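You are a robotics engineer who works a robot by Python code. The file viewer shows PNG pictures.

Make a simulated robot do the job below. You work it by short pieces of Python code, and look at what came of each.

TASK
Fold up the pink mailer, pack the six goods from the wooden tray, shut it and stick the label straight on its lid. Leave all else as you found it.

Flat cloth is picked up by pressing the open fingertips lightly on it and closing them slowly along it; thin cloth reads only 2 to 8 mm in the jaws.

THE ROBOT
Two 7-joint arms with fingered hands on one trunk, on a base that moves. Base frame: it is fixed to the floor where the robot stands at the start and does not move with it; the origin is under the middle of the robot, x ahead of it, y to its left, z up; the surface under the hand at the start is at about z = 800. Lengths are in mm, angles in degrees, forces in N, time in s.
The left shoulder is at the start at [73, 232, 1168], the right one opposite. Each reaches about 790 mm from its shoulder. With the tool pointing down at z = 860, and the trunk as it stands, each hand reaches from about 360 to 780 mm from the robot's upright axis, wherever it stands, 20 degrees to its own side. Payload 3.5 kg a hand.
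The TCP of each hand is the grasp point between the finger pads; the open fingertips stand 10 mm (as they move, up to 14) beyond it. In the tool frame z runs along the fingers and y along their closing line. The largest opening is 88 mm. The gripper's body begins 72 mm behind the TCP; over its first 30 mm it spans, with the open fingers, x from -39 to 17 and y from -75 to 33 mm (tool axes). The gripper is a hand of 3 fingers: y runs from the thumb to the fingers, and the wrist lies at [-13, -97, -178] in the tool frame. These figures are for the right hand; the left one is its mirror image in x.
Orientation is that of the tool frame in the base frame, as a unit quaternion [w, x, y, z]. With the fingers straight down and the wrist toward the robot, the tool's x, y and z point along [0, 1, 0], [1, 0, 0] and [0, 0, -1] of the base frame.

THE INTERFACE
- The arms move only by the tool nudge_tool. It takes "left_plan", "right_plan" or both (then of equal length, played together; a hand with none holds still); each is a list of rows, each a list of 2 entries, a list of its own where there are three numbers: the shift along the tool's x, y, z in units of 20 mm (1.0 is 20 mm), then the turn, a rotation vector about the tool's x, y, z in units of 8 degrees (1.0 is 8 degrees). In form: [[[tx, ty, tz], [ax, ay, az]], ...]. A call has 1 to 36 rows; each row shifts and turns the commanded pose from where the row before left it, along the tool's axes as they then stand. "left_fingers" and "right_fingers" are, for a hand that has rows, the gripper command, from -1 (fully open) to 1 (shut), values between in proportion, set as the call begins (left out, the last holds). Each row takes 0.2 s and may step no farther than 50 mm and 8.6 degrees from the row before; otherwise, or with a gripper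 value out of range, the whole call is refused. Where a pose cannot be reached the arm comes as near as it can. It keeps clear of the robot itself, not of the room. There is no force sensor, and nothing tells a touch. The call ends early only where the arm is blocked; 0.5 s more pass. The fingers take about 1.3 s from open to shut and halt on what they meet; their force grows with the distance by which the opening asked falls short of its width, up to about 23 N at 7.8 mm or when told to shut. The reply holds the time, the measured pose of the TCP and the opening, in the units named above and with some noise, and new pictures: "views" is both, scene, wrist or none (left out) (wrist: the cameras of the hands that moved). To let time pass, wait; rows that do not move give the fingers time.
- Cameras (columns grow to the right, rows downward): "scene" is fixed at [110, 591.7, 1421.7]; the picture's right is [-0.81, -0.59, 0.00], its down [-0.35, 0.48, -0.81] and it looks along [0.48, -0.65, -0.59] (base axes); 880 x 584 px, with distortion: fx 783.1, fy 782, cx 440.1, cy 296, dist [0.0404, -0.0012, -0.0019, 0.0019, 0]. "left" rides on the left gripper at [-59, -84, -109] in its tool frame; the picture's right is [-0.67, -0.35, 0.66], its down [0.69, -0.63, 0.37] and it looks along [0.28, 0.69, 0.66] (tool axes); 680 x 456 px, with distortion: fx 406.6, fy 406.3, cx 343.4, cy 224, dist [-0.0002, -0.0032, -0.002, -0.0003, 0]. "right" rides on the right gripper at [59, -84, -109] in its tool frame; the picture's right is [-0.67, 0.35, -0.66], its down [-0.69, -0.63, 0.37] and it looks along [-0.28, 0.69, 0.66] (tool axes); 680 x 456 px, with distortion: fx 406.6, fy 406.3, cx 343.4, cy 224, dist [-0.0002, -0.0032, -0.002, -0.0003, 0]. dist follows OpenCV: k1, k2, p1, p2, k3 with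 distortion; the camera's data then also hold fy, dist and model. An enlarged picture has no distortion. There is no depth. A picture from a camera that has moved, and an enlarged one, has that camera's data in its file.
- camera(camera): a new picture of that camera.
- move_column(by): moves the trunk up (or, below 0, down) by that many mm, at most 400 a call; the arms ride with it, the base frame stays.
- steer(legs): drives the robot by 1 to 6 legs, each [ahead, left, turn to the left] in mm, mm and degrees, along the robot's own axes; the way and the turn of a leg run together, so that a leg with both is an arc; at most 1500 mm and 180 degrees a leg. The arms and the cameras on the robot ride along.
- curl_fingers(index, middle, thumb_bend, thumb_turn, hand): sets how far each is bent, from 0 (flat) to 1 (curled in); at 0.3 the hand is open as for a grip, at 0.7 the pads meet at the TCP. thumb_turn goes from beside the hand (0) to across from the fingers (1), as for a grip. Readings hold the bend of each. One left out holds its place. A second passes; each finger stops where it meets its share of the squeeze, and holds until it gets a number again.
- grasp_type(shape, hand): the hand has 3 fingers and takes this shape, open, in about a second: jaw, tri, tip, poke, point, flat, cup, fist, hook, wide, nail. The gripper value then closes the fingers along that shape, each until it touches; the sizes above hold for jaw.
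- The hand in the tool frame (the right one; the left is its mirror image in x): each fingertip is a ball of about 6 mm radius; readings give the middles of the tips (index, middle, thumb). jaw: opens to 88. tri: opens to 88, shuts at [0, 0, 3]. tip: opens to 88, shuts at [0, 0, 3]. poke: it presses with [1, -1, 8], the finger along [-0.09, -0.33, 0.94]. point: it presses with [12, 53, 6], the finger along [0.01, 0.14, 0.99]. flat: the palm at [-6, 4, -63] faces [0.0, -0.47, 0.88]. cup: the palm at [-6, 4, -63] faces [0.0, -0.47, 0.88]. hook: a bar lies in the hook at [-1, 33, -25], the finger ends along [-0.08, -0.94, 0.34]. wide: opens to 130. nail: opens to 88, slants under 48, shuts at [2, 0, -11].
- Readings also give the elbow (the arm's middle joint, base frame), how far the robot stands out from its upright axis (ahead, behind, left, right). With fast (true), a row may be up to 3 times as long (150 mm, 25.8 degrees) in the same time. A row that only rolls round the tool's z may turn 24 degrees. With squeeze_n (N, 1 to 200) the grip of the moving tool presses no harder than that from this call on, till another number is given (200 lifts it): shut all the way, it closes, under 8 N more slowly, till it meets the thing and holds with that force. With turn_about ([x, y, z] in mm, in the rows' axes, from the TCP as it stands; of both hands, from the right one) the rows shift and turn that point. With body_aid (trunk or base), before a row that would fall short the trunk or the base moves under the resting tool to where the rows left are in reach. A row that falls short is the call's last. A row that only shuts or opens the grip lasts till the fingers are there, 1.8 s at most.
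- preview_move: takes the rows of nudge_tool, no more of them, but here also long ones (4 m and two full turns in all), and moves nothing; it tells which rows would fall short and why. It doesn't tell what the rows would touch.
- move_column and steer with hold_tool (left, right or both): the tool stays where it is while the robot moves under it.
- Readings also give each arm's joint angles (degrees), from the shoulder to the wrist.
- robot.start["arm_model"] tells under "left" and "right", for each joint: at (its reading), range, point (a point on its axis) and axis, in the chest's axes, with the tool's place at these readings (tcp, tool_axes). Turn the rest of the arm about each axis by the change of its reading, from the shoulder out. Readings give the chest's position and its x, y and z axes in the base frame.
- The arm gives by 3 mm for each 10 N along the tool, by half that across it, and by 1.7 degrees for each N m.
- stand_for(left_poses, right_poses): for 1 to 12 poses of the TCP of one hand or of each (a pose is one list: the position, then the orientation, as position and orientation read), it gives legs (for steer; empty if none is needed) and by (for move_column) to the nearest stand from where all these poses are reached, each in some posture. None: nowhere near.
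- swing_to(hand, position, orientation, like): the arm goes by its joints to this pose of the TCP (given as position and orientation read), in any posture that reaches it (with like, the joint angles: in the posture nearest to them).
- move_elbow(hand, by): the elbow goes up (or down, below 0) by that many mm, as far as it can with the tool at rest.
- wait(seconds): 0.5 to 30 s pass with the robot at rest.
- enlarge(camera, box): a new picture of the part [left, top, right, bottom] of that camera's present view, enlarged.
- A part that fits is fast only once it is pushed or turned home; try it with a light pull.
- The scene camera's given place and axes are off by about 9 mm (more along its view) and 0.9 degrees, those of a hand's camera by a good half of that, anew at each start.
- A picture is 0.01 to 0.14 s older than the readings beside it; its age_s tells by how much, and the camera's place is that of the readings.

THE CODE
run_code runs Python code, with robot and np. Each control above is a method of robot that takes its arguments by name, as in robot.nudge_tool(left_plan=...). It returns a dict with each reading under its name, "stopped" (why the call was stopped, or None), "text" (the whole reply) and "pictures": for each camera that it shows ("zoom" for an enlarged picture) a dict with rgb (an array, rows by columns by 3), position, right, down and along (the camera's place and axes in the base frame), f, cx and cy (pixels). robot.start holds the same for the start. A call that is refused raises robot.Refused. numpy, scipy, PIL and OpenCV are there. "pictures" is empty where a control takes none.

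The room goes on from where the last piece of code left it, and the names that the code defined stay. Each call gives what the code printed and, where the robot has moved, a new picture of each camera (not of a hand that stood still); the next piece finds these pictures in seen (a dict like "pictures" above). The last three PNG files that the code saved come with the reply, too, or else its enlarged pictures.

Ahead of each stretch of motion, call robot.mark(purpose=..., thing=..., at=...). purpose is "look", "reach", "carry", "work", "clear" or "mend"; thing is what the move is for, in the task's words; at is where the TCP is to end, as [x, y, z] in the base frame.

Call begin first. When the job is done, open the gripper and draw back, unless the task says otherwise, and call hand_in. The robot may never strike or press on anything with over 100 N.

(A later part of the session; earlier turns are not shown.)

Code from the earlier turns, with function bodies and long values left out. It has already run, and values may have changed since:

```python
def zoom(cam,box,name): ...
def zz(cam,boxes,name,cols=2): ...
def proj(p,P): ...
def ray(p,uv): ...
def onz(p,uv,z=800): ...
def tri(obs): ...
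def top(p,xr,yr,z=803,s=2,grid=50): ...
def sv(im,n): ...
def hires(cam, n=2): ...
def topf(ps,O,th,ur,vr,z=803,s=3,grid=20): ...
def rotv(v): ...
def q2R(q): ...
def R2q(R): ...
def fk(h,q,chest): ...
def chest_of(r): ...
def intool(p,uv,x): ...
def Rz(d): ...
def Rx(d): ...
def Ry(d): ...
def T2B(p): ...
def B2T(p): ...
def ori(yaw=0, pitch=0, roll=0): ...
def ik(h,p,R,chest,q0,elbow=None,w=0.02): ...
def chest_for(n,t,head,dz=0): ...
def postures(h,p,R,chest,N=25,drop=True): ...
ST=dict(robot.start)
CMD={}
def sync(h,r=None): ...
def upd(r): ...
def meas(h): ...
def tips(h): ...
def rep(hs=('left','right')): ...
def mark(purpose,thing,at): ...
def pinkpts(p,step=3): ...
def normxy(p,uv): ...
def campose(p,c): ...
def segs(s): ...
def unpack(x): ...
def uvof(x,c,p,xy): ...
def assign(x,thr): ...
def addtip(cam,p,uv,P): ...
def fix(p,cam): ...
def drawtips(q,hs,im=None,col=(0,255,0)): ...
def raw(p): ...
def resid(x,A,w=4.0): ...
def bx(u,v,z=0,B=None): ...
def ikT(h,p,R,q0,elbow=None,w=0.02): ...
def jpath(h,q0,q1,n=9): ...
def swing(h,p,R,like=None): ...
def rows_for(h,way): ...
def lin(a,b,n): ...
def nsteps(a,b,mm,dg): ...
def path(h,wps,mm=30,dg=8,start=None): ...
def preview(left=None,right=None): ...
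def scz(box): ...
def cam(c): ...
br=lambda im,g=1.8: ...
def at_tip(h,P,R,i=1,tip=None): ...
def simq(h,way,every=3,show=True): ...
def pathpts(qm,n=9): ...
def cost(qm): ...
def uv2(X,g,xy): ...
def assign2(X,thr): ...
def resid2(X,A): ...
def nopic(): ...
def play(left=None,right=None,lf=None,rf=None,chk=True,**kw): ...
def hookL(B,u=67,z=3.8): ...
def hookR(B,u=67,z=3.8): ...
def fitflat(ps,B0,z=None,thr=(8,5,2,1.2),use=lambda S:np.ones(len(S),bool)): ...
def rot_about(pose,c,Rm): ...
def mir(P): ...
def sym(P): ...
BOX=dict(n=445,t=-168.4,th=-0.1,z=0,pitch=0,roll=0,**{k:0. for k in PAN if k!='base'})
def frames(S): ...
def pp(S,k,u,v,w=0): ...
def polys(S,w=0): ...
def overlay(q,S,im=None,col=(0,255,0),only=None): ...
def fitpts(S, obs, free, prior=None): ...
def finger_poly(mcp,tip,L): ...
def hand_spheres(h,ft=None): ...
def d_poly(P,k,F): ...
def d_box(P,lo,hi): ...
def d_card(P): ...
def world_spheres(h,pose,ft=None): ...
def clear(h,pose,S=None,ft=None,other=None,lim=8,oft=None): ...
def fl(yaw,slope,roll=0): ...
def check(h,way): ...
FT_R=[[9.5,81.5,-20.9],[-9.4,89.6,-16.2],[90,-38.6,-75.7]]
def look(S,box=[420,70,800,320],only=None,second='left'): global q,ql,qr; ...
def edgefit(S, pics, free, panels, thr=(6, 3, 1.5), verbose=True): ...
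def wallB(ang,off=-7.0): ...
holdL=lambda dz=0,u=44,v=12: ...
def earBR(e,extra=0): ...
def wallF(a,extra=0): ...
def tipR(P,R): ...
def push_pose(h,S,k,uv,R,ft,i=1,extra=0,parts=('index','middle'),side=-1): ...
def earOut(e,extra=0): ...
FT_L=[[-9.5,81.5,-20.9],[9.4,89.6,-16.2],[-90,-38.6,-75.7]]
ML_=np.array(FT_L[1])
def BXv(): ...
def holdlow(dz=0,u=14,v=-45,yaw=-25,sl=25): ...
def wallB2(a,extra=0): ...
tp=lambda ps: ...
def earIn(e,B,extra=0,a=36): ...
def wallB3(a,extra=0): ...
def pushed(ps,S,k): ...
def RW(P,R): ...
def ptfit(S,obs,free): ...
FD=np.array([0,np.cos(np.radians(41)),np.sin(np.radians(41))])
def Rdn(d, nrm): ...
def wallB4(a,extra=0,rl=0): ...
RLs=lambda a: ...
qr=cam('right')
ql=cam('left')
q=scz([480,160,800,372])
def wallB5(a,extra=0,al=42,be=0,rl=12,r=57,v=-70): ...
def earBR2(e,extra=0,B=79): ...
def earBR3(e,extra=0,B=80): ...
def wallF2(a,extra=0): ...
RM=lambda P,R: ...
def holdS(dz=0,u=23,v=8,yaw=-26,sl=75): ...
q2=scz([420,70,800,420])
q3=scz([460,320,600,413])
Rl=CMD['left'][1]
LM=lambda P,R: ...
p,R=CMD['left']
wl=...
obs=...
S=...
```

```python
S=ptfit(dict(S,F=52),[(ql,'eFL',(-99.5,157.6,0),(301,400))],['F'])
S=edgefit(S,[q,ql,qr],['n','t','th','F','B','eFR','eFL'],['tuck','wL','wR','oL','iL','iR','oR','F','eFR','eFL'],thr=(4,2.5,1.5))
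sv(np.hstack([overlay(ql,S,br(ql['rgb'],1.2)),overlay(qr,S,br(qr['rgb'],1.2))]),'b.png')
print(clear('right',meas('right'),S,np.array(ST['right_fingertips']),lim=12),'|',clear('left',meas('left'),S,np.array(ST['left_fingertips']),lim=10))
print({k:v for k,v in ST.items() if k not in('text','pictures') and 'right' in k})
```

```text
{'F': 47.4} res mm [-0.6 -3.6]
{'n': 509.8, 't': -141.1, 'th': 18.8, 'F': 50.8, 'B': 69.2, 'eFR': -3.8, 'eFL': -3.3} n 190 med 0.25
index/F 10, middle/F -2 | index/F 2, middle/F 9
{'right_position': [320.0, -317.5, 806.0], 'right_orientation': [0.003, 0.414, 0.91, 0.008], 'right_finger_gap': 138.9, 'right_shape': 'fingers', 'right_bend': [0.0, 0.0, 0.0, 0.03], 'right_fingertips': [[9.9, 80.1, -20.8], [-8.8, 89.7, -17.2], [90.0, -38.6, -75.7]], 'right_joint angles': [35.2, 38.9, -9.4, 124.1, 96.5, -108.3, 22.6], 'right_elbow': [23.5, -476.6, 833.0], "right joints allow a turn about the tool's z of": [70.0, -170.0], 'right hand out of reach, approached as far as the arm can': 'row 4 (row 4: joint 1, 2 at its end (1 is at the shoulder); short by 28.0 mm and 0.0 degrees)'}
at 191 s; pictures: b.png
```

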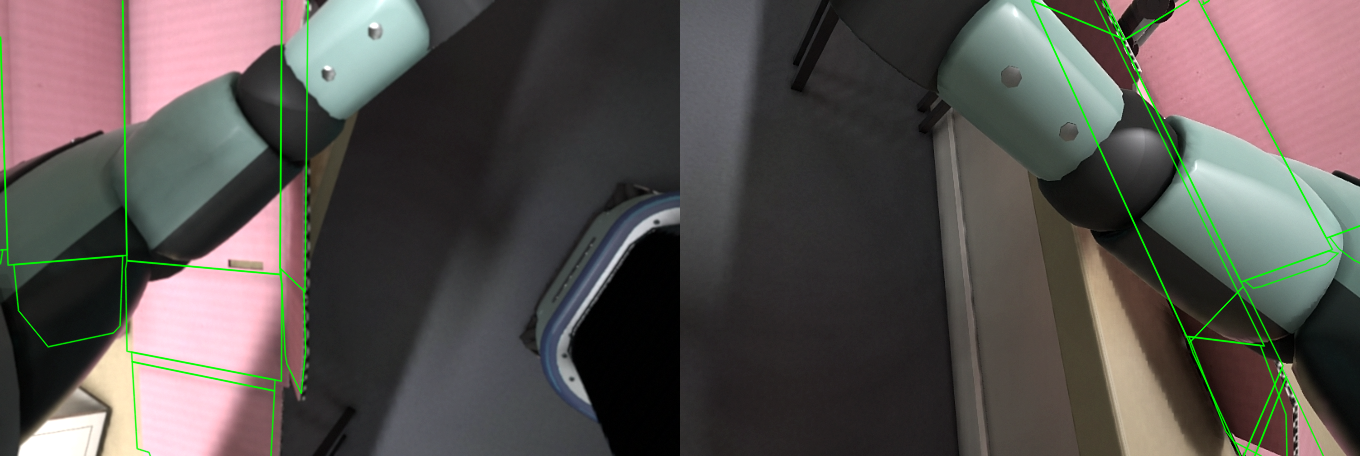

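```python
BOX.update(n=509.8,t=-141.1,th=18.8,F=51,B=69,lid=0,eFR=-3,eFL=-3,eBL=-8,eBR=90)
JAW_R=np.array([[5,49,2],[-9,50,3],[0,-50,1.]]); JAW_L=JAW_R*[-1,1,1]; SHUT_R=np.array([[5,6,3],[-9,6,3],[0,-7,3.]]); SHUT_L=SHUT_R*[-1,1,1]
IL_=np.array(FT_L[0])
def B3(u,v,z): return bx(u,v,z,BXv())
def flb(h,psi,sl,roll=0): return fl(BOX['th']+(psi if h=='right' else -psi),sl,roll)
def bridge(dz=0,u=-8,v=-28,pitch=-30): return at_tip('right',B3(u,v,6+dz),ori(BOX['th'],pitch),tip=[-2,49.5,2.5])
def earBL(e,extra=0,B=None):
    B=np.interp(e,[0,110,165],[69,69,63]) if B is None else B
    S=dict(BOX,B=B,eBL=e,F=90)
    R=flb('left',np.interp(e,[0,60,110,165],[80,72,58,42]),np.interp(e,[0,60,110,165],[20,24,30,34]))
    return push_pose('left',S,'eBL',(57+np.interp(e,[0,60,110,165],[35,28,19,18]),105+np.interp(e,[0,60,100],[32,38,40])),R,FT_L,i=1,extra=extra),S
p,R=CMD['left']
wl=path('left',[(p+np.array([3,3,50.]),R),LM(B3(-10,130,85),flb('left',62,48)),LM(B3(45,182,55),flb('left',74,28)),LM(B3(92,178,34),flb('left',78,21)),earBL(-8,-6)[0]],mm=32)
p,R=CMD['right']
wr=path('right',[(p+np.array([-25,-22,22.]),R),(bridge(95,-45,-95,-12)),bridge(72,-8,-34),bridge(18)+(25,),bridge(2)+(9,),bridge(-8)+(6,)],mm=30)
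print(len(wl),len(wr))
n=max(len(wl),len(wr)); wl=wl+[wl[-1]]*(n-len(wl)); wr=wr+[wr[-1]]*(n-len(wr))
for l,w in zip(wl,wr): print((l[0]+l[1]@np.array(ML_)).round(0),clear('left',l,BOX,FT_L,lim=8),'|',(w[0]+w[1]@JAW_R[1]).round(0),(w[0]+w[1]@JAW_R[2]).round(0),clear('right',w,BOX,JAW_R,other=l,oft=FT_L,lim=8))
o=simq('left',wl,every=3); o=simq('right',wr,every=3)
```

```text
14 17
[ 445. -116.  847.]  | [ 397. -230.  816.] [ 329. -303.  816.] 
[ 446. -114.  872.]  | [ 385. -241.  827.] [ 316. -314.  827.] 
[452. -92. 875.]  | [ 409. -243.  842.] [ 333. -307.  847.] 
[456. -69. 879.]  | [ 433. -245.  857.] [ 350. -300.  866.] middle/F 8
[458. -46. 883.]  | [ 456. -247.  872.] [ 368. -292.  886.] 
[458. -21. 887.]  | [ 479. -249.  887.] [ 386. -284.  906.] 
[468.  -6. 880.]  | [ 500. -252.  902.] [ 405. -275.  925.] 
[477.  11. 872.]  | [ 506. -229.  894.] [ 414. -251.  927.] 
[486.  28. 865.]  | [ 511. -205.  887.] [ 422. -226.  929.] 
[494.  46. 857.]  | [ 516. -182.  879.] [ 432. -201.  931.] 
[517.  51. 847.]  | [ 515. -181.  861.] [ 431. -200.  913.] 
[540.  57. 836.]  | [ 514. -179.  843.] [ 430. -198.  895.] 
[557.  38. 827.] middle/card 2, index/eBL -0 | [ 514. -177.  825.] [ 430. -196.  877.] 
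[574.  19. 817.] middle/card -6, palm/card -6, index/eBL 5 | [ 514. -177.  817.] [ 430. -196.  869.] 
[574.  19. 817.] middle/card -6, palm/card -6, index/eBL 5 | [ 514. -177.  809.] [ 430. -196.  861.] index/table 5, middle/table 3, index/base 3, middle/base 1, thumb/F 6
[574.  19. 817.] middle/card -6, palm/card -6, index/eBL 5 | [ 514. -177.  804.] [ 430. -196.  856.] index/table -0, middle/table -2, index/base -2, middle/base -4, thumb/F 1
[574.  19. 817.] middle/card -6, palm/card -6, index/eBL 5 | [ 514. -177.  799.] [ 430. -196.  851.] index/table -5, middle/table -6, index/base -6, middle/base -6, thumb/F -4
0 q [  96.   36.  -64.  103.  126. -120.  109.] e 0.0 wrist [ 389.  -85. 1085.] elbow [ 383.  200. 1045.]
3 q [  86.   49.  -53.  121.  115. -118.   99.] e 0.0 wrist [ 362.    3. 1096.] elbow [ 366.  281. 1023.]
6 q [ 53.  61. -28. 135.  93. -99.  64.] e 0.0 wrist [ 346.  128. 1048.] elbow [280. 388. 946.]
9 q [ 24.  56.  -6. 126.  87. -73.  16.] e 0.0 wrist [372. 227. 973.] elbow [181. 420. 878.]
12 q [ 29.  45.  -7. 105.  94. -67. -13.] e 0.0 wrist [445. 240. 913.] elbow [201. 374. 841.]
15 q [ 33.  42.  -9. 100.  93. -67. -16.] e 0.0 wrist [465. 224. 901.] elbow [217. 354. 836.]
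16 q [ 33.  42.  -9. 100.  93. -67. -16.] e 0.0 wrist [465. 224. 901.] elbow [217. 354. 836.]
0 q [  34.   42.   -7.  126.  100. -109.   23.] e 0.0 wrist [ 308. -351.  994.] elbow [ 102. -476.  837.]
3 q [  47.   48.  -13.  123.  103. -114.   45.] e 0.0 wrist [ 333. -333. 1048.] elbow [ 153. -492.  890.]
6 q [  70.   49.  -28.  107.  107. -123.   72.] e 0.0 wrist [ 401. -290. 1110.] elbow [ 229. -471.  969.]
9 q [  88.   36.  -45.   83.  121. -133.   80.] e 0.0 wrist [ 482. -198. 1109.] elbow [ 291. -390. 1013.]
12 q [  81.   33.  -44.   84.  111. -129.   77.] e 0.0 wrist [ 480. -192. 1055.] elbow [ 284. -385.  973.]
15 q [  78.   32.  -44.   84.  108. -127.   75.] e 0.0 wrist [ 480. -192. 1034.] elbow [ 280. -383.  958.]
16 q [  78.   32.  -44.   84.  107. -127.   74.] e 0.0 wrist [ 480. -192. 1029.] elbow [ 279. -383.  955.]
at 191 s; pictures: none, as the robot has not moved
```

```python
def bridge(dz=0,u=-12,v=-28,pitch=-30): return at_tip('right',B3(u,v,6+dz),ori(BOX['th'],pitch),tip=[-2,49.5,2.5])
def earBL(e,extra=0,B=None):
    B=np.interp(e,[0,110,165],[69,68,61]) if B is None else B
    S=dict(BOX,B=B,eBL=e,F=90)
    R=flb('left',np.interp(e,[0,40,80,110,165],[60,62,62,56,42]),np.interp(e,[0,60,110,165],[22,25,30,34]))
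    if e<50: return push_pose('left',S,'eBL',(57+28,105+np.interp(e,[-10,50],[43,41])),R,FT_L,i=0,extra=extra),S
    return push_pose('left',S,'eBL',(57+np.interp(e,[50,110,165],[26,19,18]),105+np.interp(e,[50,90],[33,40])),R,FT_L,i=1,extra=extra),S
EE=[-8,10,28,45,62,80,95,110,125,140,152,163]
for e in EE:
    w,S_=earBL(e); print(e,(w[0]+w[1]@IL_).round(0),(w[0]+w[1]@np.array(ML_)).round(0),clear('left',w,S_,FT_L,other=bridge(0),oft=JAW_R,lim=10))
p,R=CMD['left']; e0=earBL(-8,-4)[0]
wl=path('left',[(p+np.array([3,3,50.]),R),LM(B3(-10,135,85),flb('left',58,48)),LM(B3(45,190,50),flb('left',60,28)),(e0[0]+Rz(BOX['th'])@np.array([-2,20,4]),e0[1]),e0],mm=32)
for l in wl: print((l[0]+l[1]@np.array(ML_)).round(0),clear('left',l,BOX,FT_L,lim=10))
o=simq('left',wl+path('left',[earBL(e)[0] for e in EE],start=wl[-1],mm=15),every=3)
```

```text
-8 [548.  25. 818.] [568.  33. 816.] index/eBL 0
10 [530.  23. 825.] [549.  31. 823.] index/eBL 0
28 [516.  15. 831.] [535.  23. 829.] index/eBL 0
45 [507.   5. 836.] [527.  13. 834.] index/eBL 0
62 [489.  -5. 834.] [508.   3. 832.] index/eBL 0
80 [482. -25. 838.] [501. -18. 835.] index/eBL 0, middle/eBL 1
95 [481. -38. 838.] [501. -30. 835.] index/eBL 4, middle/eBL -0
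110 [485. -49. 837.] [504. -40. 834.] index/eBL 6, middle/eBL 0
125 [493. -59. 836.] [511. -48. 833.] index/eBL 9, middle/eBL -0
140 [502. -67. 834.] [519. -54. 831.] thumb/eFL 10, middle/eBL 0
152 [511. -71. 832.] [527. -58. 829.] thumb/eFL 3, middle/eBL 0
163 [519. -74. 829.] [534. -60. 826.] thumb/eFL -1, middle/eBL 0
[ 445. -116.  847.] 
[ 446. -114.  872.] 
[451. -91. 875.] 
[454. -67. 879.] 
[456. -42. 883.] 
[457. -17. 887.] 
[466.   0. 878.] 
[475.  17. 870.] 
[483.  35. 861.] 
[491.  53. 852.] 
[515.  53. 841.] 
[539.  52. 830.] 
[563.  52. 819.] middle/card 0
[571.  34. 815.] middle/table 9, middle/card 8, index/eBL 3
0 q [  96.   36.  -64.  103.  126. -120.  109.] e 0.0 wrist [ 389.  -85. 1085.] elbow [ 383.  200. 1045.]
3 q [  87.   49.  -54.  122.  115. -118.  102.] e 0.0 wrist [ 358.    2. 1096.] elbow [ 367.  281. 1028.]
6 q [  56.   63.  -33.  138.   89. -101.   76.] e 0.0 wrist [ 329.  118. 1047.] elbow [286. 389. 959.]
9 q [ 25.  64. -16. 136.  65. -68.  45.] e 0.0 wrist [329. 199. 968.] elbow [182. 439. 909.]
12 q [ 28.  56. -20. 118.  60. -53.  27.] e 0.0 wrist [393. 205. 911.] elbow [194. 410. 875.]
15 q [ 30.  53. -22. 119.  58. -56.  31.] e 0.0 wrist [389. 186. 913.] elbow [201. 398. 865.]
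18 q [ 29.  54. -21. 124.  58. -61.  35.] e 0.0 wrist [371. 179. 927.] elbow [200. 402. 869.]
21 q [ 30.  53. -23. 130.  57. -69.  42.] e 0.0 wrist [348. 158. 937.] elbow [203. 395. 864.]
24 q [ 35.  48. -28. 131.  57. -80.  51.] e 0.0 wrist [340. 124. 950.] elbow [225. 370. 855.]
27 q [ 42.  39. -33. 129.  55. -98.  68.] e 0.0 wrist [336.  71. 960.] elbow [253. 319. 840.]
30 q [  48.   30.  -35.  123.   53. -111.   80.] e 0.0 wrist [348.  25. 963.] elbow [271. 269. 832.]
at 191 s; pictures: none, as the robot has not moved
```

```python
def earBL(e,extra=0,B=None):
    B=np.interp(e,[0,110,165],[69,68,61]) if B is None else B
    S=dict(BOX,B=B,eBL=e,F=90)
    R=flb('left',np.interp(e,[0,40,80,110,165],[60,62,62,56,44]),np.interp(e,[0,60,110,165],[22,25,30,35]),np.interp(e,[80,150],[0,-12]))
    if e<50: return push_pose('left',S,'eBL',(57+28,105+np.interp(e,[-10,50],[43,41])),R,FT_L,i=0,extra=extra),S
    return push_pose('left',S,'eBL',(57+np.interp(e,[50,110,165],[26,18,17]),105+np.interp(e,[50,90],[33,40])),R,FT_L,i=1,extra=extra),S
for e in EE[-5:]:
    w,S_=earBL(e); print(e,(w[0]+w[1]@IL_).round(0),(w[0]+w[1]@np.array(ML_)).round(0),(w[0]+w[1]@np.array(FT_L[2])).round(0),clear('left',w,S_,FT_L,other=bridge(0),oft=JAW_R,lim=14))
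p,R=CMD['left']; e0=earBL(-8,0)[0]; d=e0[1]@FD; side=np.array([-d[1],d[0],0]); side/=np.linalg.norm(side)
e0=(e0[0]+side*5,e0[1])
wl=path('left',[(p+np.array([3,3,50.]),R),LM(B3(-10,140,85),flb('left',58,48)),(e0[0]-d*48+np.array([0,0,8]),e0[1]),(e0[0],e0[1],18)],mm=32)
for l in wl: print((l[0]+l[1]@np.array(ML_)).round(0),clear('left',l,BOX,FT_L,lim=20))
p,R=CMD['right']
wr=path('right',[(p+np.array([-25,-22,22.]),R),(bridge(95,-45,-95,-12)),bridge(72,-12,-34),bridge(18)+(25,),bridge(2)+(9,),bridge(-8)+(6,)],mm=30)
n=max(len(wl),len(wr)); wl=wl+[wl[-1]]*(n-len(wl))
print([clear('right',w,BOX,JAW_R,other=l,oft=FT_L,lim=8) for l,w in zip(wl,wr)])
```

```text
110 [486. -50. 837.] [503. -40. 833.] [336. -41. 874.] index/eBL 6, middle/eBL -0
125 [494. -60. 838.] [510. -48. 832.] [345. -62. 881.] index/eBL 9, middle/eBL -0
140 [503. -67. 837.] [519. -55. 830.] [358. -81. 886.] thumb/eFL 12, index/eBL 11, middle/eBL 0
152 [512. -72. 835.] [527. -58. 828.] [369. -94. 889.] thumb/eFL 7, index/eBL 14, middle/eBL 0
163 [520. -74. 832.] [534. -60. 825.] [ 379. -103.  888.] thumb/F 11, middle/B 11, thumb/eFL 5, middle/eBL -0
[ 445. -116.  847.] index/F 17
[ 446. -114.  872.] 
[450. -95. 875.] 
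[453. -75. 877.] 
[454. -54. 880.] 
[455. -33. 884.] 
[455. -12. 887.] 
[473.   3. 878.] 
[490.  18. 870.] 
[506.  34. 861.] 
[522.  50. 852.] middle/eBL 18
[537.  66. 842.] middle/card 11
[549.  57. 834.] middle/card 10, index/eBL 10
[560.  47. 825.] middle/table 19, middle/card 8, index/eBL 4
[571.  37. 816.] index/table 12, middle/table 10, middle/card 6, palm/card 18, index/eBL 5, thumb/iL 20
['', '', '', 'middle/F 8', '', '', '', '', '', '', '', '', '', '', 'index/table 5, middle/table 3, index/base 3, middle/base 1, thumb/F 6', 'index/table -0, middle/table -2, index/base -2, middle/base -4, thumb/F 1', 'index/table -5, middle/table -6, index/base -6, middle/base -6, thumb/F -3']
at 191 s; pictures: none, as the robot has not moved
```

```python
def bridge(dz=0,u=-3,v=-28,pitch=-14): return at_tip('right',B3(u,v,6+dz),ori(BOX['th'],pitch),tip=[-2,49.5,2.5])
p,R=CMD['right']
wr=path('right',[(p+np.array([-25,-22,25.]),R),bridge(75,-55,-105,-6),bridge(62,-24,-45),bridge(22,-18)+(22,),bridge(3,-4)+(12,),bridge(-8)+(6,)],mm=28)
wl=path('left',[(CMD['left'][0]+np.array([3,3,50.]),CMD['left'][1]),LM(B3(-10,140,85),flb('left',58,48)),(e0[0]-d*48+np.array([0,0,8]),e0[1]),(e0[0],e0[1],18)],mm=32)
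n=max(len(wl),len(wr)); wl=wl+[wl[-1]]*(n-len(wl))
for l,w in zip(wl,wr): print((w[0]+w[1]@JAW_R[1]).round(0),(w[0]+w[1]@JAW_R[2]).round(0),clear('right',w,BOX,JAW_R,other=l,oft=FT_L,lim=10))
print(clear('left',e0,None,FT_L,lim=30))
```

```text
[ 397. -230.  817.] [ 329. -303.  818.] 
[ 385. -241.  830.] [ 316. -314.  830.] 
[ 408. -245.  840.] [ 331. -310.  843.] 
[ 430. -250.  851.] [ 347. -305.  856.] middle/F 8
[ 452. -254.  861.] [ 363. -300.  869.] index/F 8, middle/F 7
[ 474. -259.  872.] [ 380. -294.  882.] 
[ 494. -265.  882.] [ 397. -288.  895.] 
[ 498. -242.  878.] [ 401. -266.  895.] 
[ 501. -220.  874.] [ 406. -243.  895.] 
[ 504. -198.  869.] [ 410. -221.  896.] 
[ 504. -189.  849.] [ 410. -212.  876.] 
[ 504. -180.  829.] [ 410. -203.  856.] 
[ 511. -178.  820.] [ 417. -200.  846.] thumb/F 2
[ 518. -175.  810.] [ 423. -198.  837.] index/table 6, middle/table 4, index/base 4, middle/base 2, thumb/F -7
[ 518. -175.  805.] [ 424. -198.  831.] index/table 0, middle/table -1, index/base -2, middle/base -3, thumb/F -6
[ 519. -175.  799.] [ 424. -198.  826.] index/table -5, middle/table -6, index/base -6, middle/base -6, thumb/F -7
index/table 12, middle/table 10, thumb/table 21, index/card 22, middle/card 6, palm/card 18
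at 191 s; pictures: none, as the robot has not moved
```

```python
def bridge(dz=0,u=-12,v=-28,pitch=-14): return at_tip('right',B3(u,v,6+dz),ori(BOX['th'],pitch),tip=[-2,49.5,2.5])
p,R=CMD['right']
wr=path('right',[(p+np.array([-25,-22,25.]),R),bridge(80,-58,-105,-6),bridge(62,-24,-45),bridge(22,-19)+(22,),bridge(3,-13)+(12,),bridge(-9)+(6,)],mm=28)
Rp=flb('left',55,25); pre=LM(B3(60,182,40),Rp)
wl=path('left',[(CMD['left'][0]+np.array([3,3,50.]),CMD['left'][1]),LM(B3(-10,140,85),flb('left',55,48)),pre],mm=28)
print(clear('left',pre,BOX,FT_L,lim=30))
mark('reach','mailer',wr[-1][0])
play(left=wl,right=wr,rf=-1)
rep()
S=dict(BOX)
look(S,[420,70,800,420])
S=edgefit(S,[q,ql,qr],['n','t','th','F','B','eFR','eFL','eBL','eBR'],['tuck','wL','wR','oL','iL','iR','oR','F','eFR','eFL','eBL','eBR'],thr=(6,3,1.5))
sv(overlay(q,S,br(q['rgb'],1.3)),'a.png')
```

```text
middle/eBL 25
left 12 rows; ik err 0.0, limit margin 5, elbow t min 200, forearm clear 133, end q [27, 64, -24, 135, 52, -64, 55] elbow [192. 435. 910.]
right 17 rows; ik err 0.0, limit margin 16, elbow t min -492, forearm clear 123, end q [64, 33, -35, 102, 87, -118, 70] elbow [ 238. -409.  901.]
left T [435.9  91.1 801.6] err [-0.6 -0.  -0.1] rot [-0.2  0.  -0.1] gap 138.1 bend [0.0, 0.0, 0.02, 0.0] 
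   tips [[487.8, 39.9, 843.1], [507.4, 51.1, 841.4], [336.6, 53.0, 863.5]] q [25, 62, -21, 135, 53, -66, 53] elb [182. 431. 900.]
right T [ 460.3 -183.8  814.4] err [-1.7  1.1  1. ] rot [-0.1  0.1 -0. ] gap 80.7 bend [0.0, 0.0, 0.32, 0.0] 
   tips [[535.4, -147.8, 815.1], [550.0, -163.7, 808.2], [502.4, -133.1, 841.8]] q [65, 34, -36, 103, 88, -118, 72] elb [ 239. -412.  904.]
{'n': 508.4, 't': -140.2, 'th': 19.0, 'F': 53.9, 'B': 69.5, 'eFR': -0.8, 'eFL': -2.1, 'eBL': -7.2, 'eBR': 83.5} n 380 med 0.29
at 195 s; pictures: scene, right, left, a.png
```

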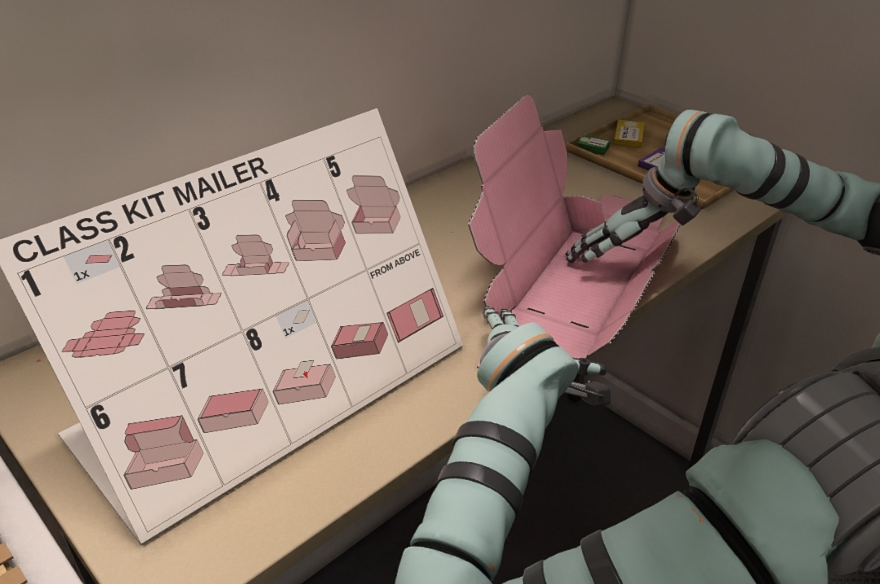

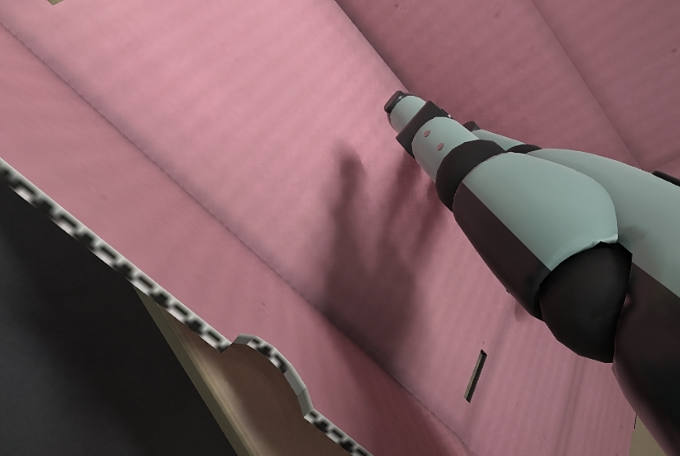

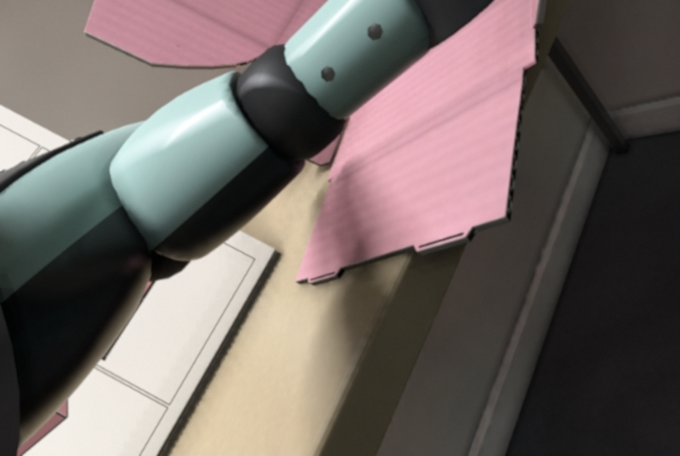

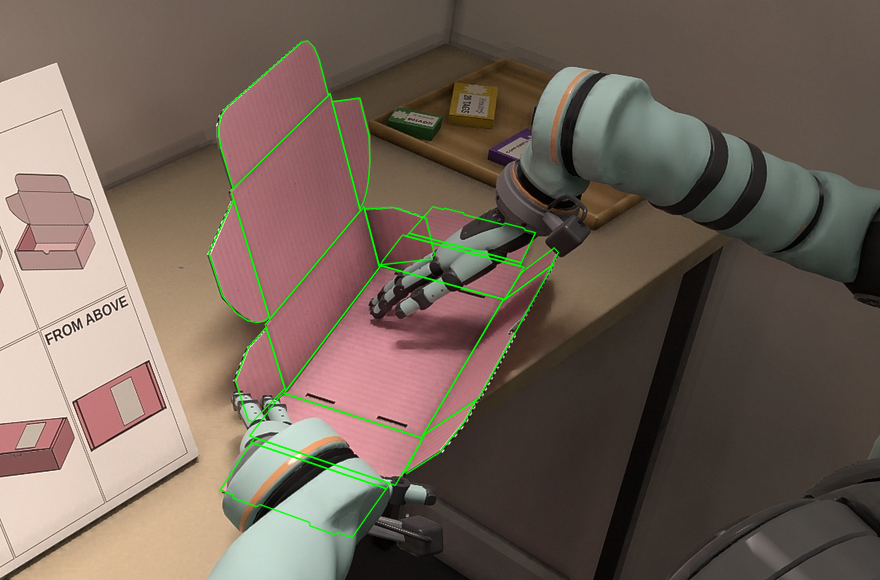

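```python
BOX.update(n=508.4,t=-140.2,th=19.0,F=54,B=69.5,eFR=-1,eFL=-2,eBL=-7,eBR=84)
up=bridge(44,-20)
mark('mend','mailer',bridge(0)[0])
play(right=path('right',[up],mm=28))
upd(robot.grasp_type(shape='jaw',hand='right')); print(ST['right_fingertips'],ST['right_bend'])
play(right=path('right',[bridge(20,-17),bridge(3,-12)+(12,),bridge(-9)+(6,)],mm=24))
rep(['right']); print(ST['right_fingertips'])
S=dict(BOX)
look(S,[480,130,780,330])
sv(overlay(q,S,br(q['rgb'],1.3)),'a.png')
```

```text
right 2 rows; ik err 0.0, limit margin 39, elbow t min -423, forearm clear 136, end q [71, 38, -36, 105, 98, -123, 78] elbow [ 253. -423.  939.]
[[5.4, 50.4, 0.5], [-9.1, 52.5, 3.3], [7.5, -42.1, 4.0]] [0.3, 0.29, 0.33, 0.87]
right 6 rows; ik err 0.0, limit margin 39, elbow t min -418, forearm clear 124, end q [64, 34, -35, 102, 87, -118, 70] elbow [ 237. -409.  901.]
right T [ 460.7 -184.2  822.7] err [ 0.1 -0.1  9.3] rot [ 0.1 -1.5 -0.3] gap 77.7 bend [0.31, 0.32, 0.35, 0.97] 
   tips [[504.8, -164.1, 809.8], [507.3, -177.7, 810.3], [413.6, -200.3, 832.6]] q [65, 34, -36, 104, 87, -118, 71] elb [ 237. -413.  905.]
[[5.0, 49.8, 2.1], [-8.7, 47.8, 2.1], [-0.2, -50.8, 1.2]]
at 200 s; pictures: scene, right, a.png
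```

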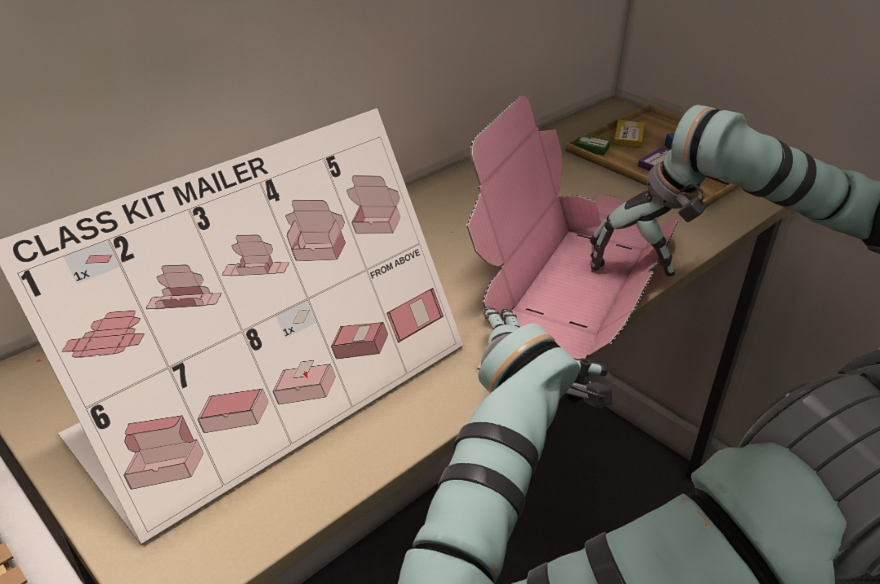

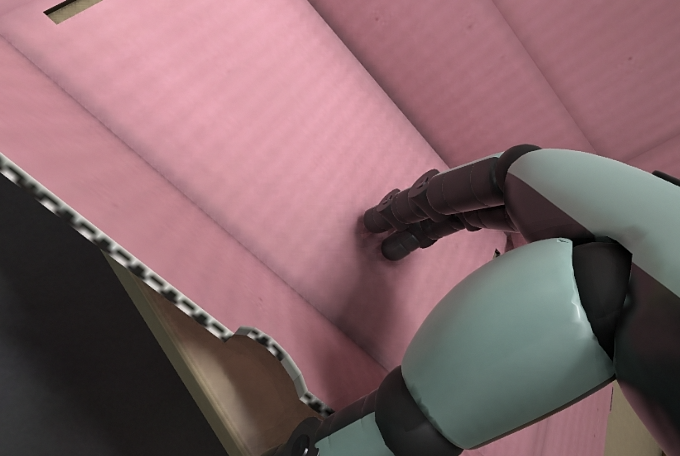

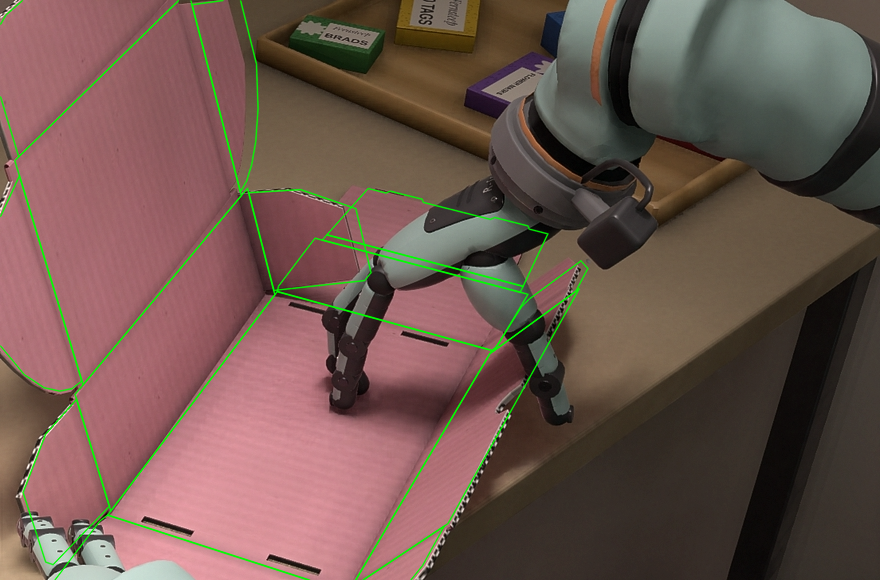

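```python
mark('work','mailer front wall',bridge(0)[0])
upd(robot.curl_fingers(thumb_bend=0.62,hand='right')); 
rep(['right']); print(ST['right_fingertips'])
S=dict(BOX,F=72)
look(S,[480,130,780,330]); q2=scz([420,70,800,420])
S=edgefit(S,[q,q2,ql,qr],['n','t','th','F','B','eFR','eFL','eBL','eBR'],['tuck','wL','wR','oL','iL','iR','oR','F','eFR','eFL','eBL','eBR'],thr=(8,4,2))
sv(overlay(q,S,br(q['rgb'],1.3)),'a.png')
```

```text
right T [ 459.3 -185.3  822.8] err [-1.4 -1.1  9.4] rot [ 0.2 -2.2 -0.1] gap 36.1 bend [0.31, 0.31, 0.77, 0.98] 
   tips [[503.4, -165.0, 810.5], [507.4, -178.8, 809.5], [456.3, -179.2, 823.9]] q [64, 34, -35, 104, 86, -117, 71] elb [ 235. -415.  905.]
[[5.0, 49.8, 2.1], [-9.3, 49.3, 3.3], [6.7, -1.1, -1.0]]
{'n': 510.6, 't': -138.7, 'th': 20.4, 'F': 72.6, 'B': 69.0, 'eFR': -2.7, 'eFL': 2.5, 'eBL': -9.5, 'eBR': 85.2} n 459 med 0.34
at 202 s; pictures: scene, right, a.png
```

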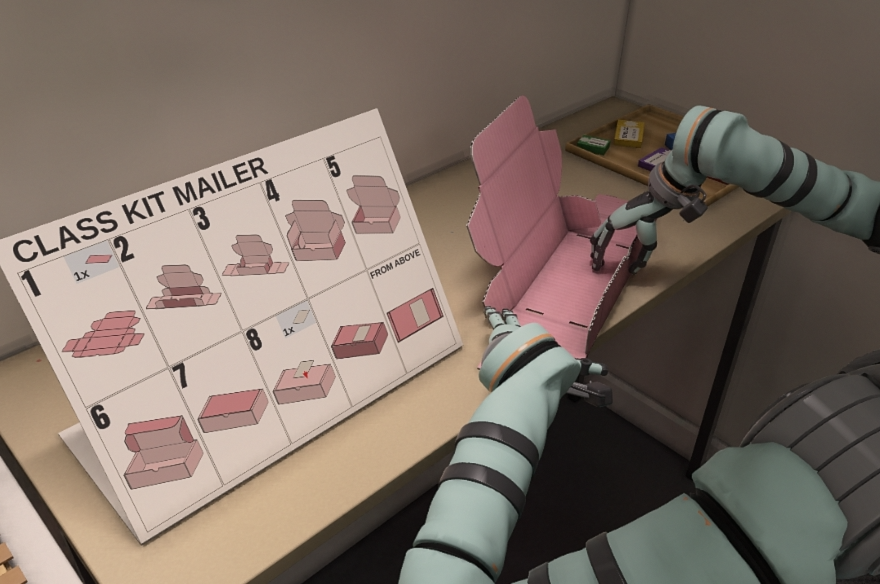

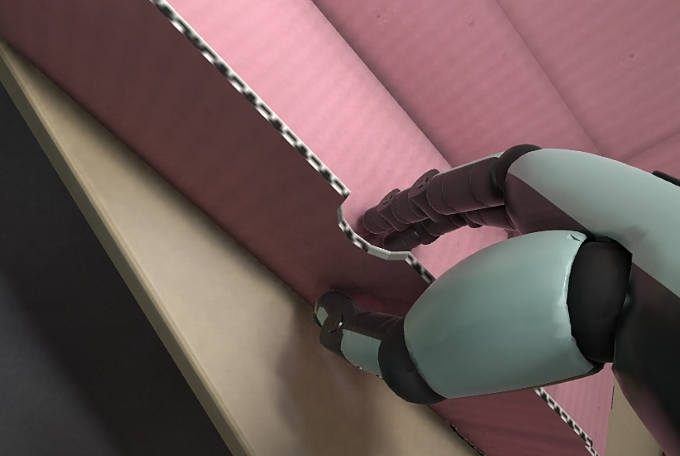

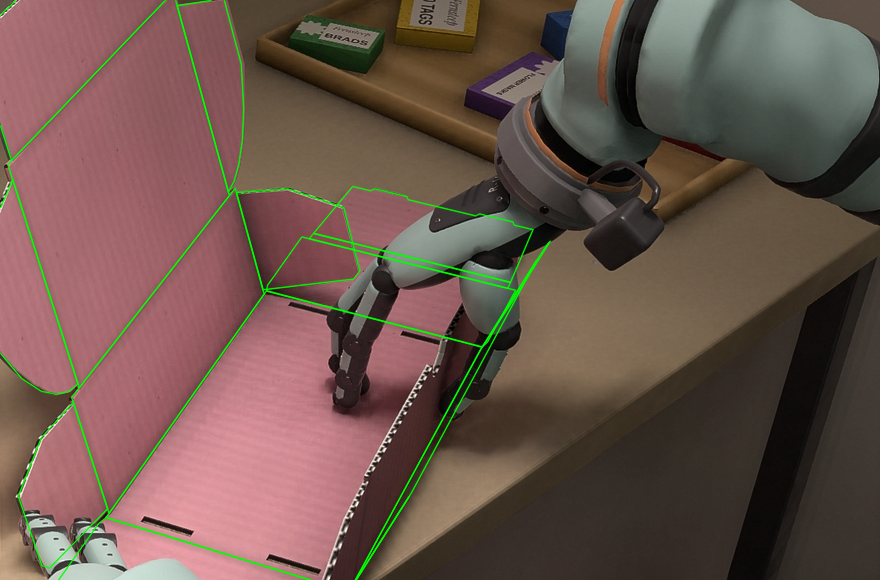

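```python
S=edgefit(dict(S,F=93,eFR=0,eFL=0),[q,q2,ql,qr],['n','t','th','F','B','eFL','eBL','eBR'],['tuck','wL','wR','oL','iL','iR','oR','F','eFL','eBL','eBR'],thr=(6,3,1.5))
S=ptfit(S,[(qr,'F',(-117.7,13,0),(347,193)),(qr,'F',(-117.7,-13,0),(408,256)),(q,'F',(-117.7,13,0),(433,366))],['F'])
sv(overlay(q2,S,br(q2['rgb'],1.3)),'a.png'); sv(overlay(qr,S,br(qr['rgb'],1.3)),'b.png')
```

```text
{'n': 510.7, 't': -138.7, 'th': 20.4, 'F': 93.5, 'B': 69.1, 'eFL': 0.6, 'eBL': -9.4, 'eBR': 85.1} n 552 med 0.31
{'F': 89.4} res mm [ 1.   0.2  3.   2.1 -0.1  0.3]
at 202 s; pictures: a.png, b.png
```

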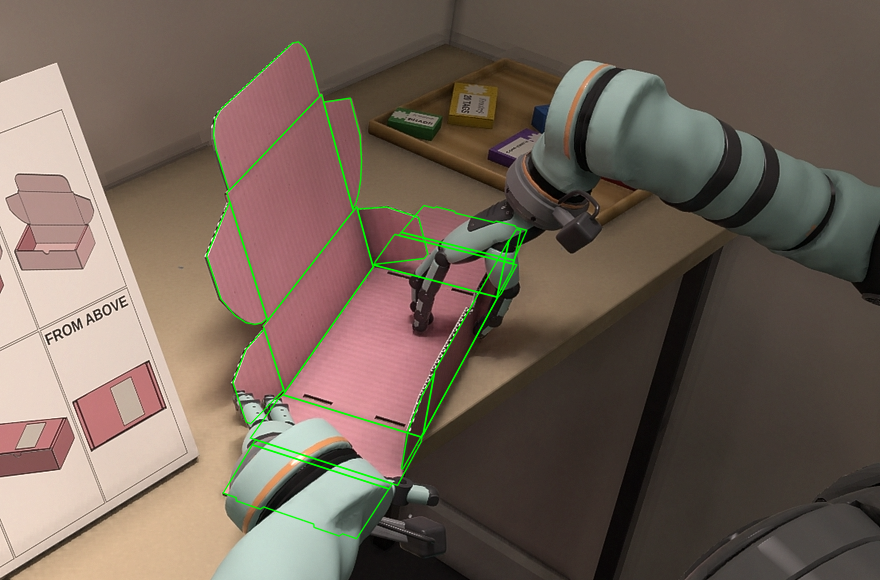

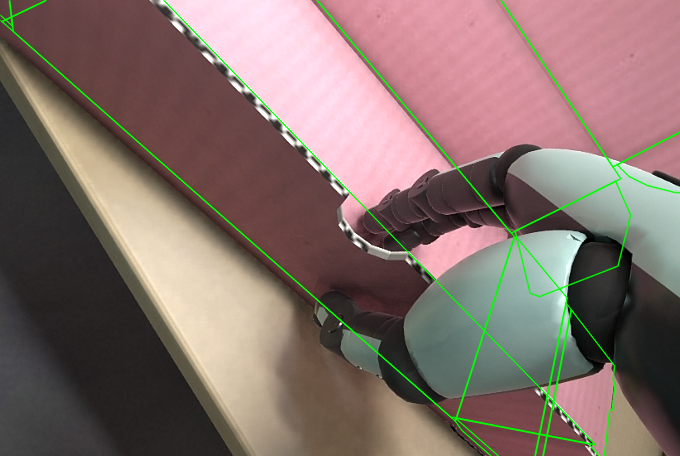

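```python
BOX.update(n=510.7,t=-138.7,th=20.4,F=88.5,B=69,eFR=0,eFL=0,eBL=-9,eBR=85)
def earBL(e,extra=0,B=None):
    B=np.interp(e,[0,110,165],[69,69,62]) if B is None else B
    S=dict(BOX,B=B,eBL=e)
    R=flb('left',np.interp(e,[0,40,80,110,165],[55,60,62,57,47]),np.interp(e,[0,60,110,165],[24,25,30,35]),np.interp(e,[80,150],[0,-15]))
    if e<50: return push_pose('left',S,'eBL',(57+30,105+np.interp(e,[-10,50],[45,41])),R,FT_L,i=0,extra=extra),S
    return push_pose('left',S,'eBL',(57+np.interp(e,[50,110,165],[26,19,18]),105+np.interp(e,[50,90],[33,40])),R,FT_L,i=1,extra=extra),S
RF=lambda:np.array(ST['right_fingertips']); LF=lambda:np.array(ST['left_fingertips'])
EE=[-9,10,28,45,62,80,95,110,125,140,152,164]
for e in EE:
    w,S_=earBL(e); print(e,(w[0]+w[1]@IL_).round(0),(w[0]+w[1]@np.array(ML_)).round(0),clear('left',w,S_,FT_L,other=meas('right'),oft=RF(),lim=16))
e0=earBL(-9,0)[0]; d=e0[1]@FD; side=np.array([-d[1],d[0],0]); side/=np.linalg.norm(side); e0=(e0[0]+side*4,e0[1])
app=path('left',[(e0[0]-d*26,e0[1]),e0],mm=20)
for l in app: print((l[0]+l[1]@np.array(ML_)).round(0),clear('left',l,BOX,FT_L,lim=20))
sw=path('left',[earBL(e,np.interp(e,[0,80,164],[1,2,4]))[0] for e in EE[1:]],start=app[-1],mm=16)
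o=simq('left',app+sw,every=4)
```

```text
-9 [546.  31. 819.] [565.  41. 817.] index/table 13, middle/table 11, middle/card 13, index/eBL 0
10 [527.  28. 827.] [545.  38. 825.] index/eBL 0
28 [513.  19. 833.] [531.  28. 831.] index/eBL 0
45 [505.   8. 838.] [524.  16. 835.] index/eBL 0, middle/eBL 15
62 [486.  -3. 834.] [505.   5. 832.] index/eBL 0, middle/eBL 11
80 [479. -24. 838.] [498. -16. 835.] index/eBL 0, middle/eBL 1
95 [479. -37. 839.] [498. -28. 835.] index/eBL 4, middle/eBL 0
110 [484. -48. 838.] [501. -38. 833.] index/eBL 6, middle/eBL 0
125 [492. -57. 839.] [508. -46. 833.] index/eBL 9, middle/eBL 0
140 [502. -65. 838.] [517. -52. 831.] thumb/eFL 14, index/eBL 12, middle/eBL 0
152 [511. -69. 836.] [525. -55. 828.] thumb/eFL 10, index/eBL 14, middle/eBL -0
164 [520. -71. 833.] [533. -57. 825.] thumb/F 14, middle/B 11, thumb/eFL 7, middle/eBL 0
[521.  53. 837.] middle/eBL 13
[534.  55. 833.] middle/card 20, index/eBL 10, middle/eBL 14
[547.  58. 828.] middle/card 11, index/eBL 6
[557.  51. 823.] index/table 19, middle/table 17, middle/card 10, index/eBL 4
[567.  44. 817.] index/table 13, middle/table 11, middle/card 9, index/eBL 4
0 q [ 27.  61. -23. 131.  53. -65.  51.] e 0.0 wrist [341. 186. 940.] elbow [190. 426. 893.]
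4 q [ 33.  55. -26. 120.  51. -61.  46.] e 0.0 wrist [383. 175. 917.] elbow [211. 401. 877.]
8 q [ 33.  57. -27. 128.  54. -66.  48.] e 0.0 wrist [353. 161. 939.] elbow [212. 405. 883.]
12 q [ 37.  53. -31. 131.  55. -75.  54.] e 0.0 wrist [336. 131. 947.] elbow [227. 386. 873.]
16 q [ 42.  45. -34. 130.  55. -89.  70.] e 0.0 wrist [333.  91. 955.] elbow [248. 345. 854.]
20 q [  48.   33.  -35.  122.   57. -103.   89.] e 0.0 wrist [357.  37. 964.] elbow [274. 284. 842.]
at 202 s; pictures: none, as the robot has not moved
```

```python
mark('work','mailer left back ear',sw[-1][0])
play(left=app+sw)
rep()
S=dict(BOX,eBL=160,B=62)
look(S,[420,70,800,420]); z=scz([470,240,620,340])
S=edgefit(S,[q,ql,qr],['n','t','th','B'],['tuck','wL','wR','oL','iL','iR','oR'],thr=(10,5,2))
sv(overlay(q,S,br(q['rgb'],1.3)),'a.png'); sv(overlay(z,S,br(z['rgb'],1.4),only=['eBL','B']),'b.png')
```

```text
left 21 rows; ik err 0.0, limit margin 12, elbow t min 284, forearm clear 81, end q [48, 33, -35, 122, 57, -103, 89] elbow [274. 284. 842.]
left T [448.  -43.1 802.9] err [-1.   0.3  1.1] rot [-0.1 -0.6 -0.2] gap 138.6 bend [0.0, 0.0, 0.01, 0.0] 
   tips [[521.0, -71.9, 832.9], [542.6, -49.2, 832.2], [381.9, -97.8, 891.1]] q [48, 35, -35, 122, 56, -102, 89] elb [276. 287. 842.]
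right T [ 459.3 -185.6  822.8] err [-1.4 -1.5  9.4] rot [ 0.2 -2.2 -0.1] gap 35.9 bend [0.31, 0.3, 0.79, 0.98] 
   tips [[503.4, -165.3, 810.5], [507.6, -178.6, 809.7], [456.5, -178.9, 824.9]] q [64, 34, -35, 104, 86, -117, 71] elb [ 235. -415.  905.]
{'n': 510.6, 't': -137.7, 'th': 20.5, 'B': 52.6} n 252 med 0.27
at 207 s; pictures: scene, left, a.png, b.png
```

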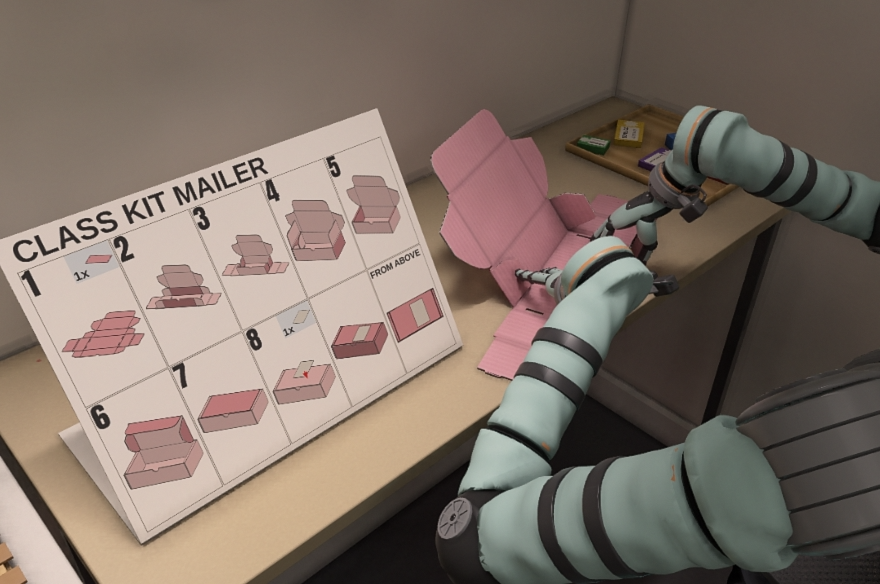

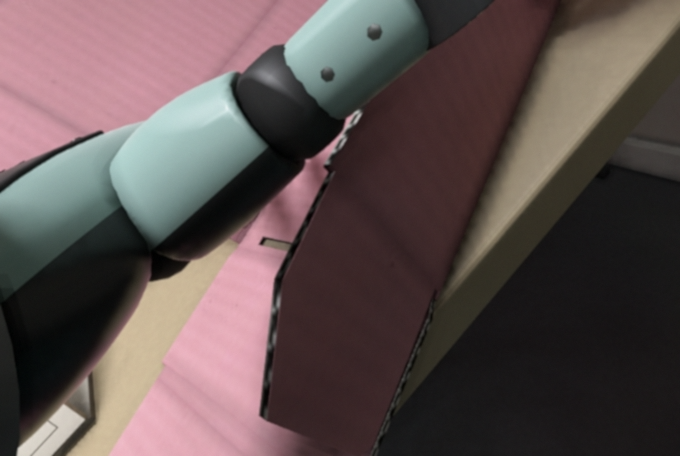

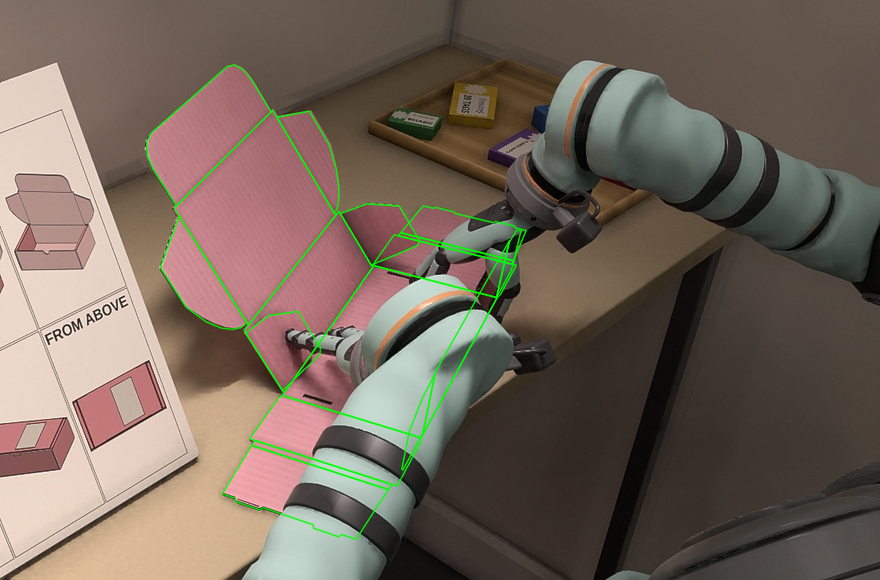

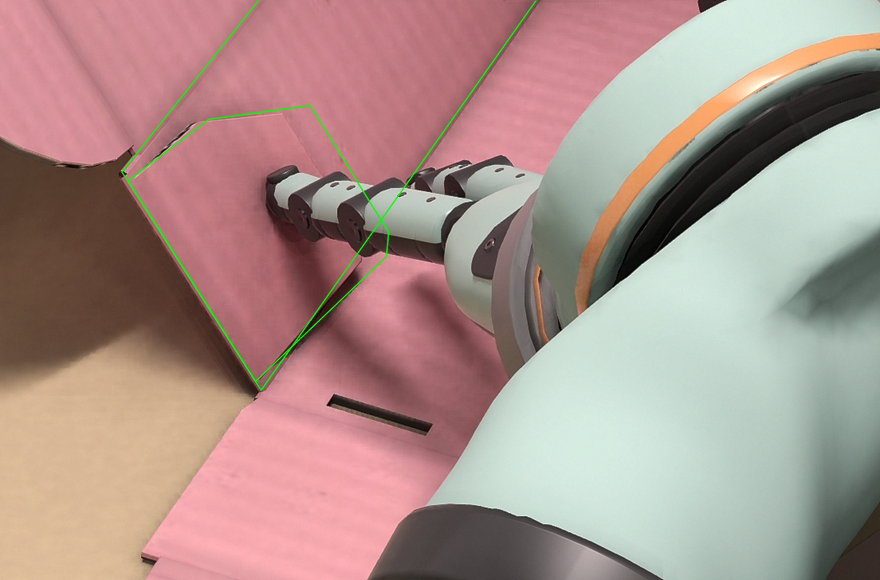

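```python
for e in (130,145,160,175): print(e,proj(z,np.array([pp(dict(S,eBL=e),'eBL',99.5,157.6,-1),pp(dict(S,eBL=e),'eBL',63.5,157.6,-1),pp(dict(S,eBL=e),'eBL',113.5,132,-1)])).round(0).tolist(),clear('left',meas('left'),dict(S,eBL=e),LF(),lim=9))
S=ptfit(S,[(z,'eBL',(99.5,157.6,-1),(283,113)),(z,'eBL',(63.5,157.6,-1),(362,260)),(z,'eBL',(113.5,132,-1),(197,123))],['eBL']); nopic()
```

```text
130 [[362.0, 111.0], [442.0, 241.0], [234.0, 123.0]] middle/B 9, thumb/eFL 7, index/eBL 2, middle/eBL -6
145 [[343.0, 103.0], [422.0, 232.0], [225.0, 118.0]] middle/B 9, thumb/eFL 7, index/eBL 3, middle/eBL -6
160 [[312.0, 105.0], [391.0, 231.0], [211.0, 119.0]] middle/B 9, thumb/eFL 7, middle/eBL -4
175 [[272.0, 115.0], [351.0, 240.0], [191.0, 123.0]] middle/B 9, thumb/eFL 7, middle/eBL 6
{'eBL': 172.0} res mm [-0.5 -0.2 -0.7 -5.2 -0.5 -0.2]
at 207 s; pictures: a.png
```

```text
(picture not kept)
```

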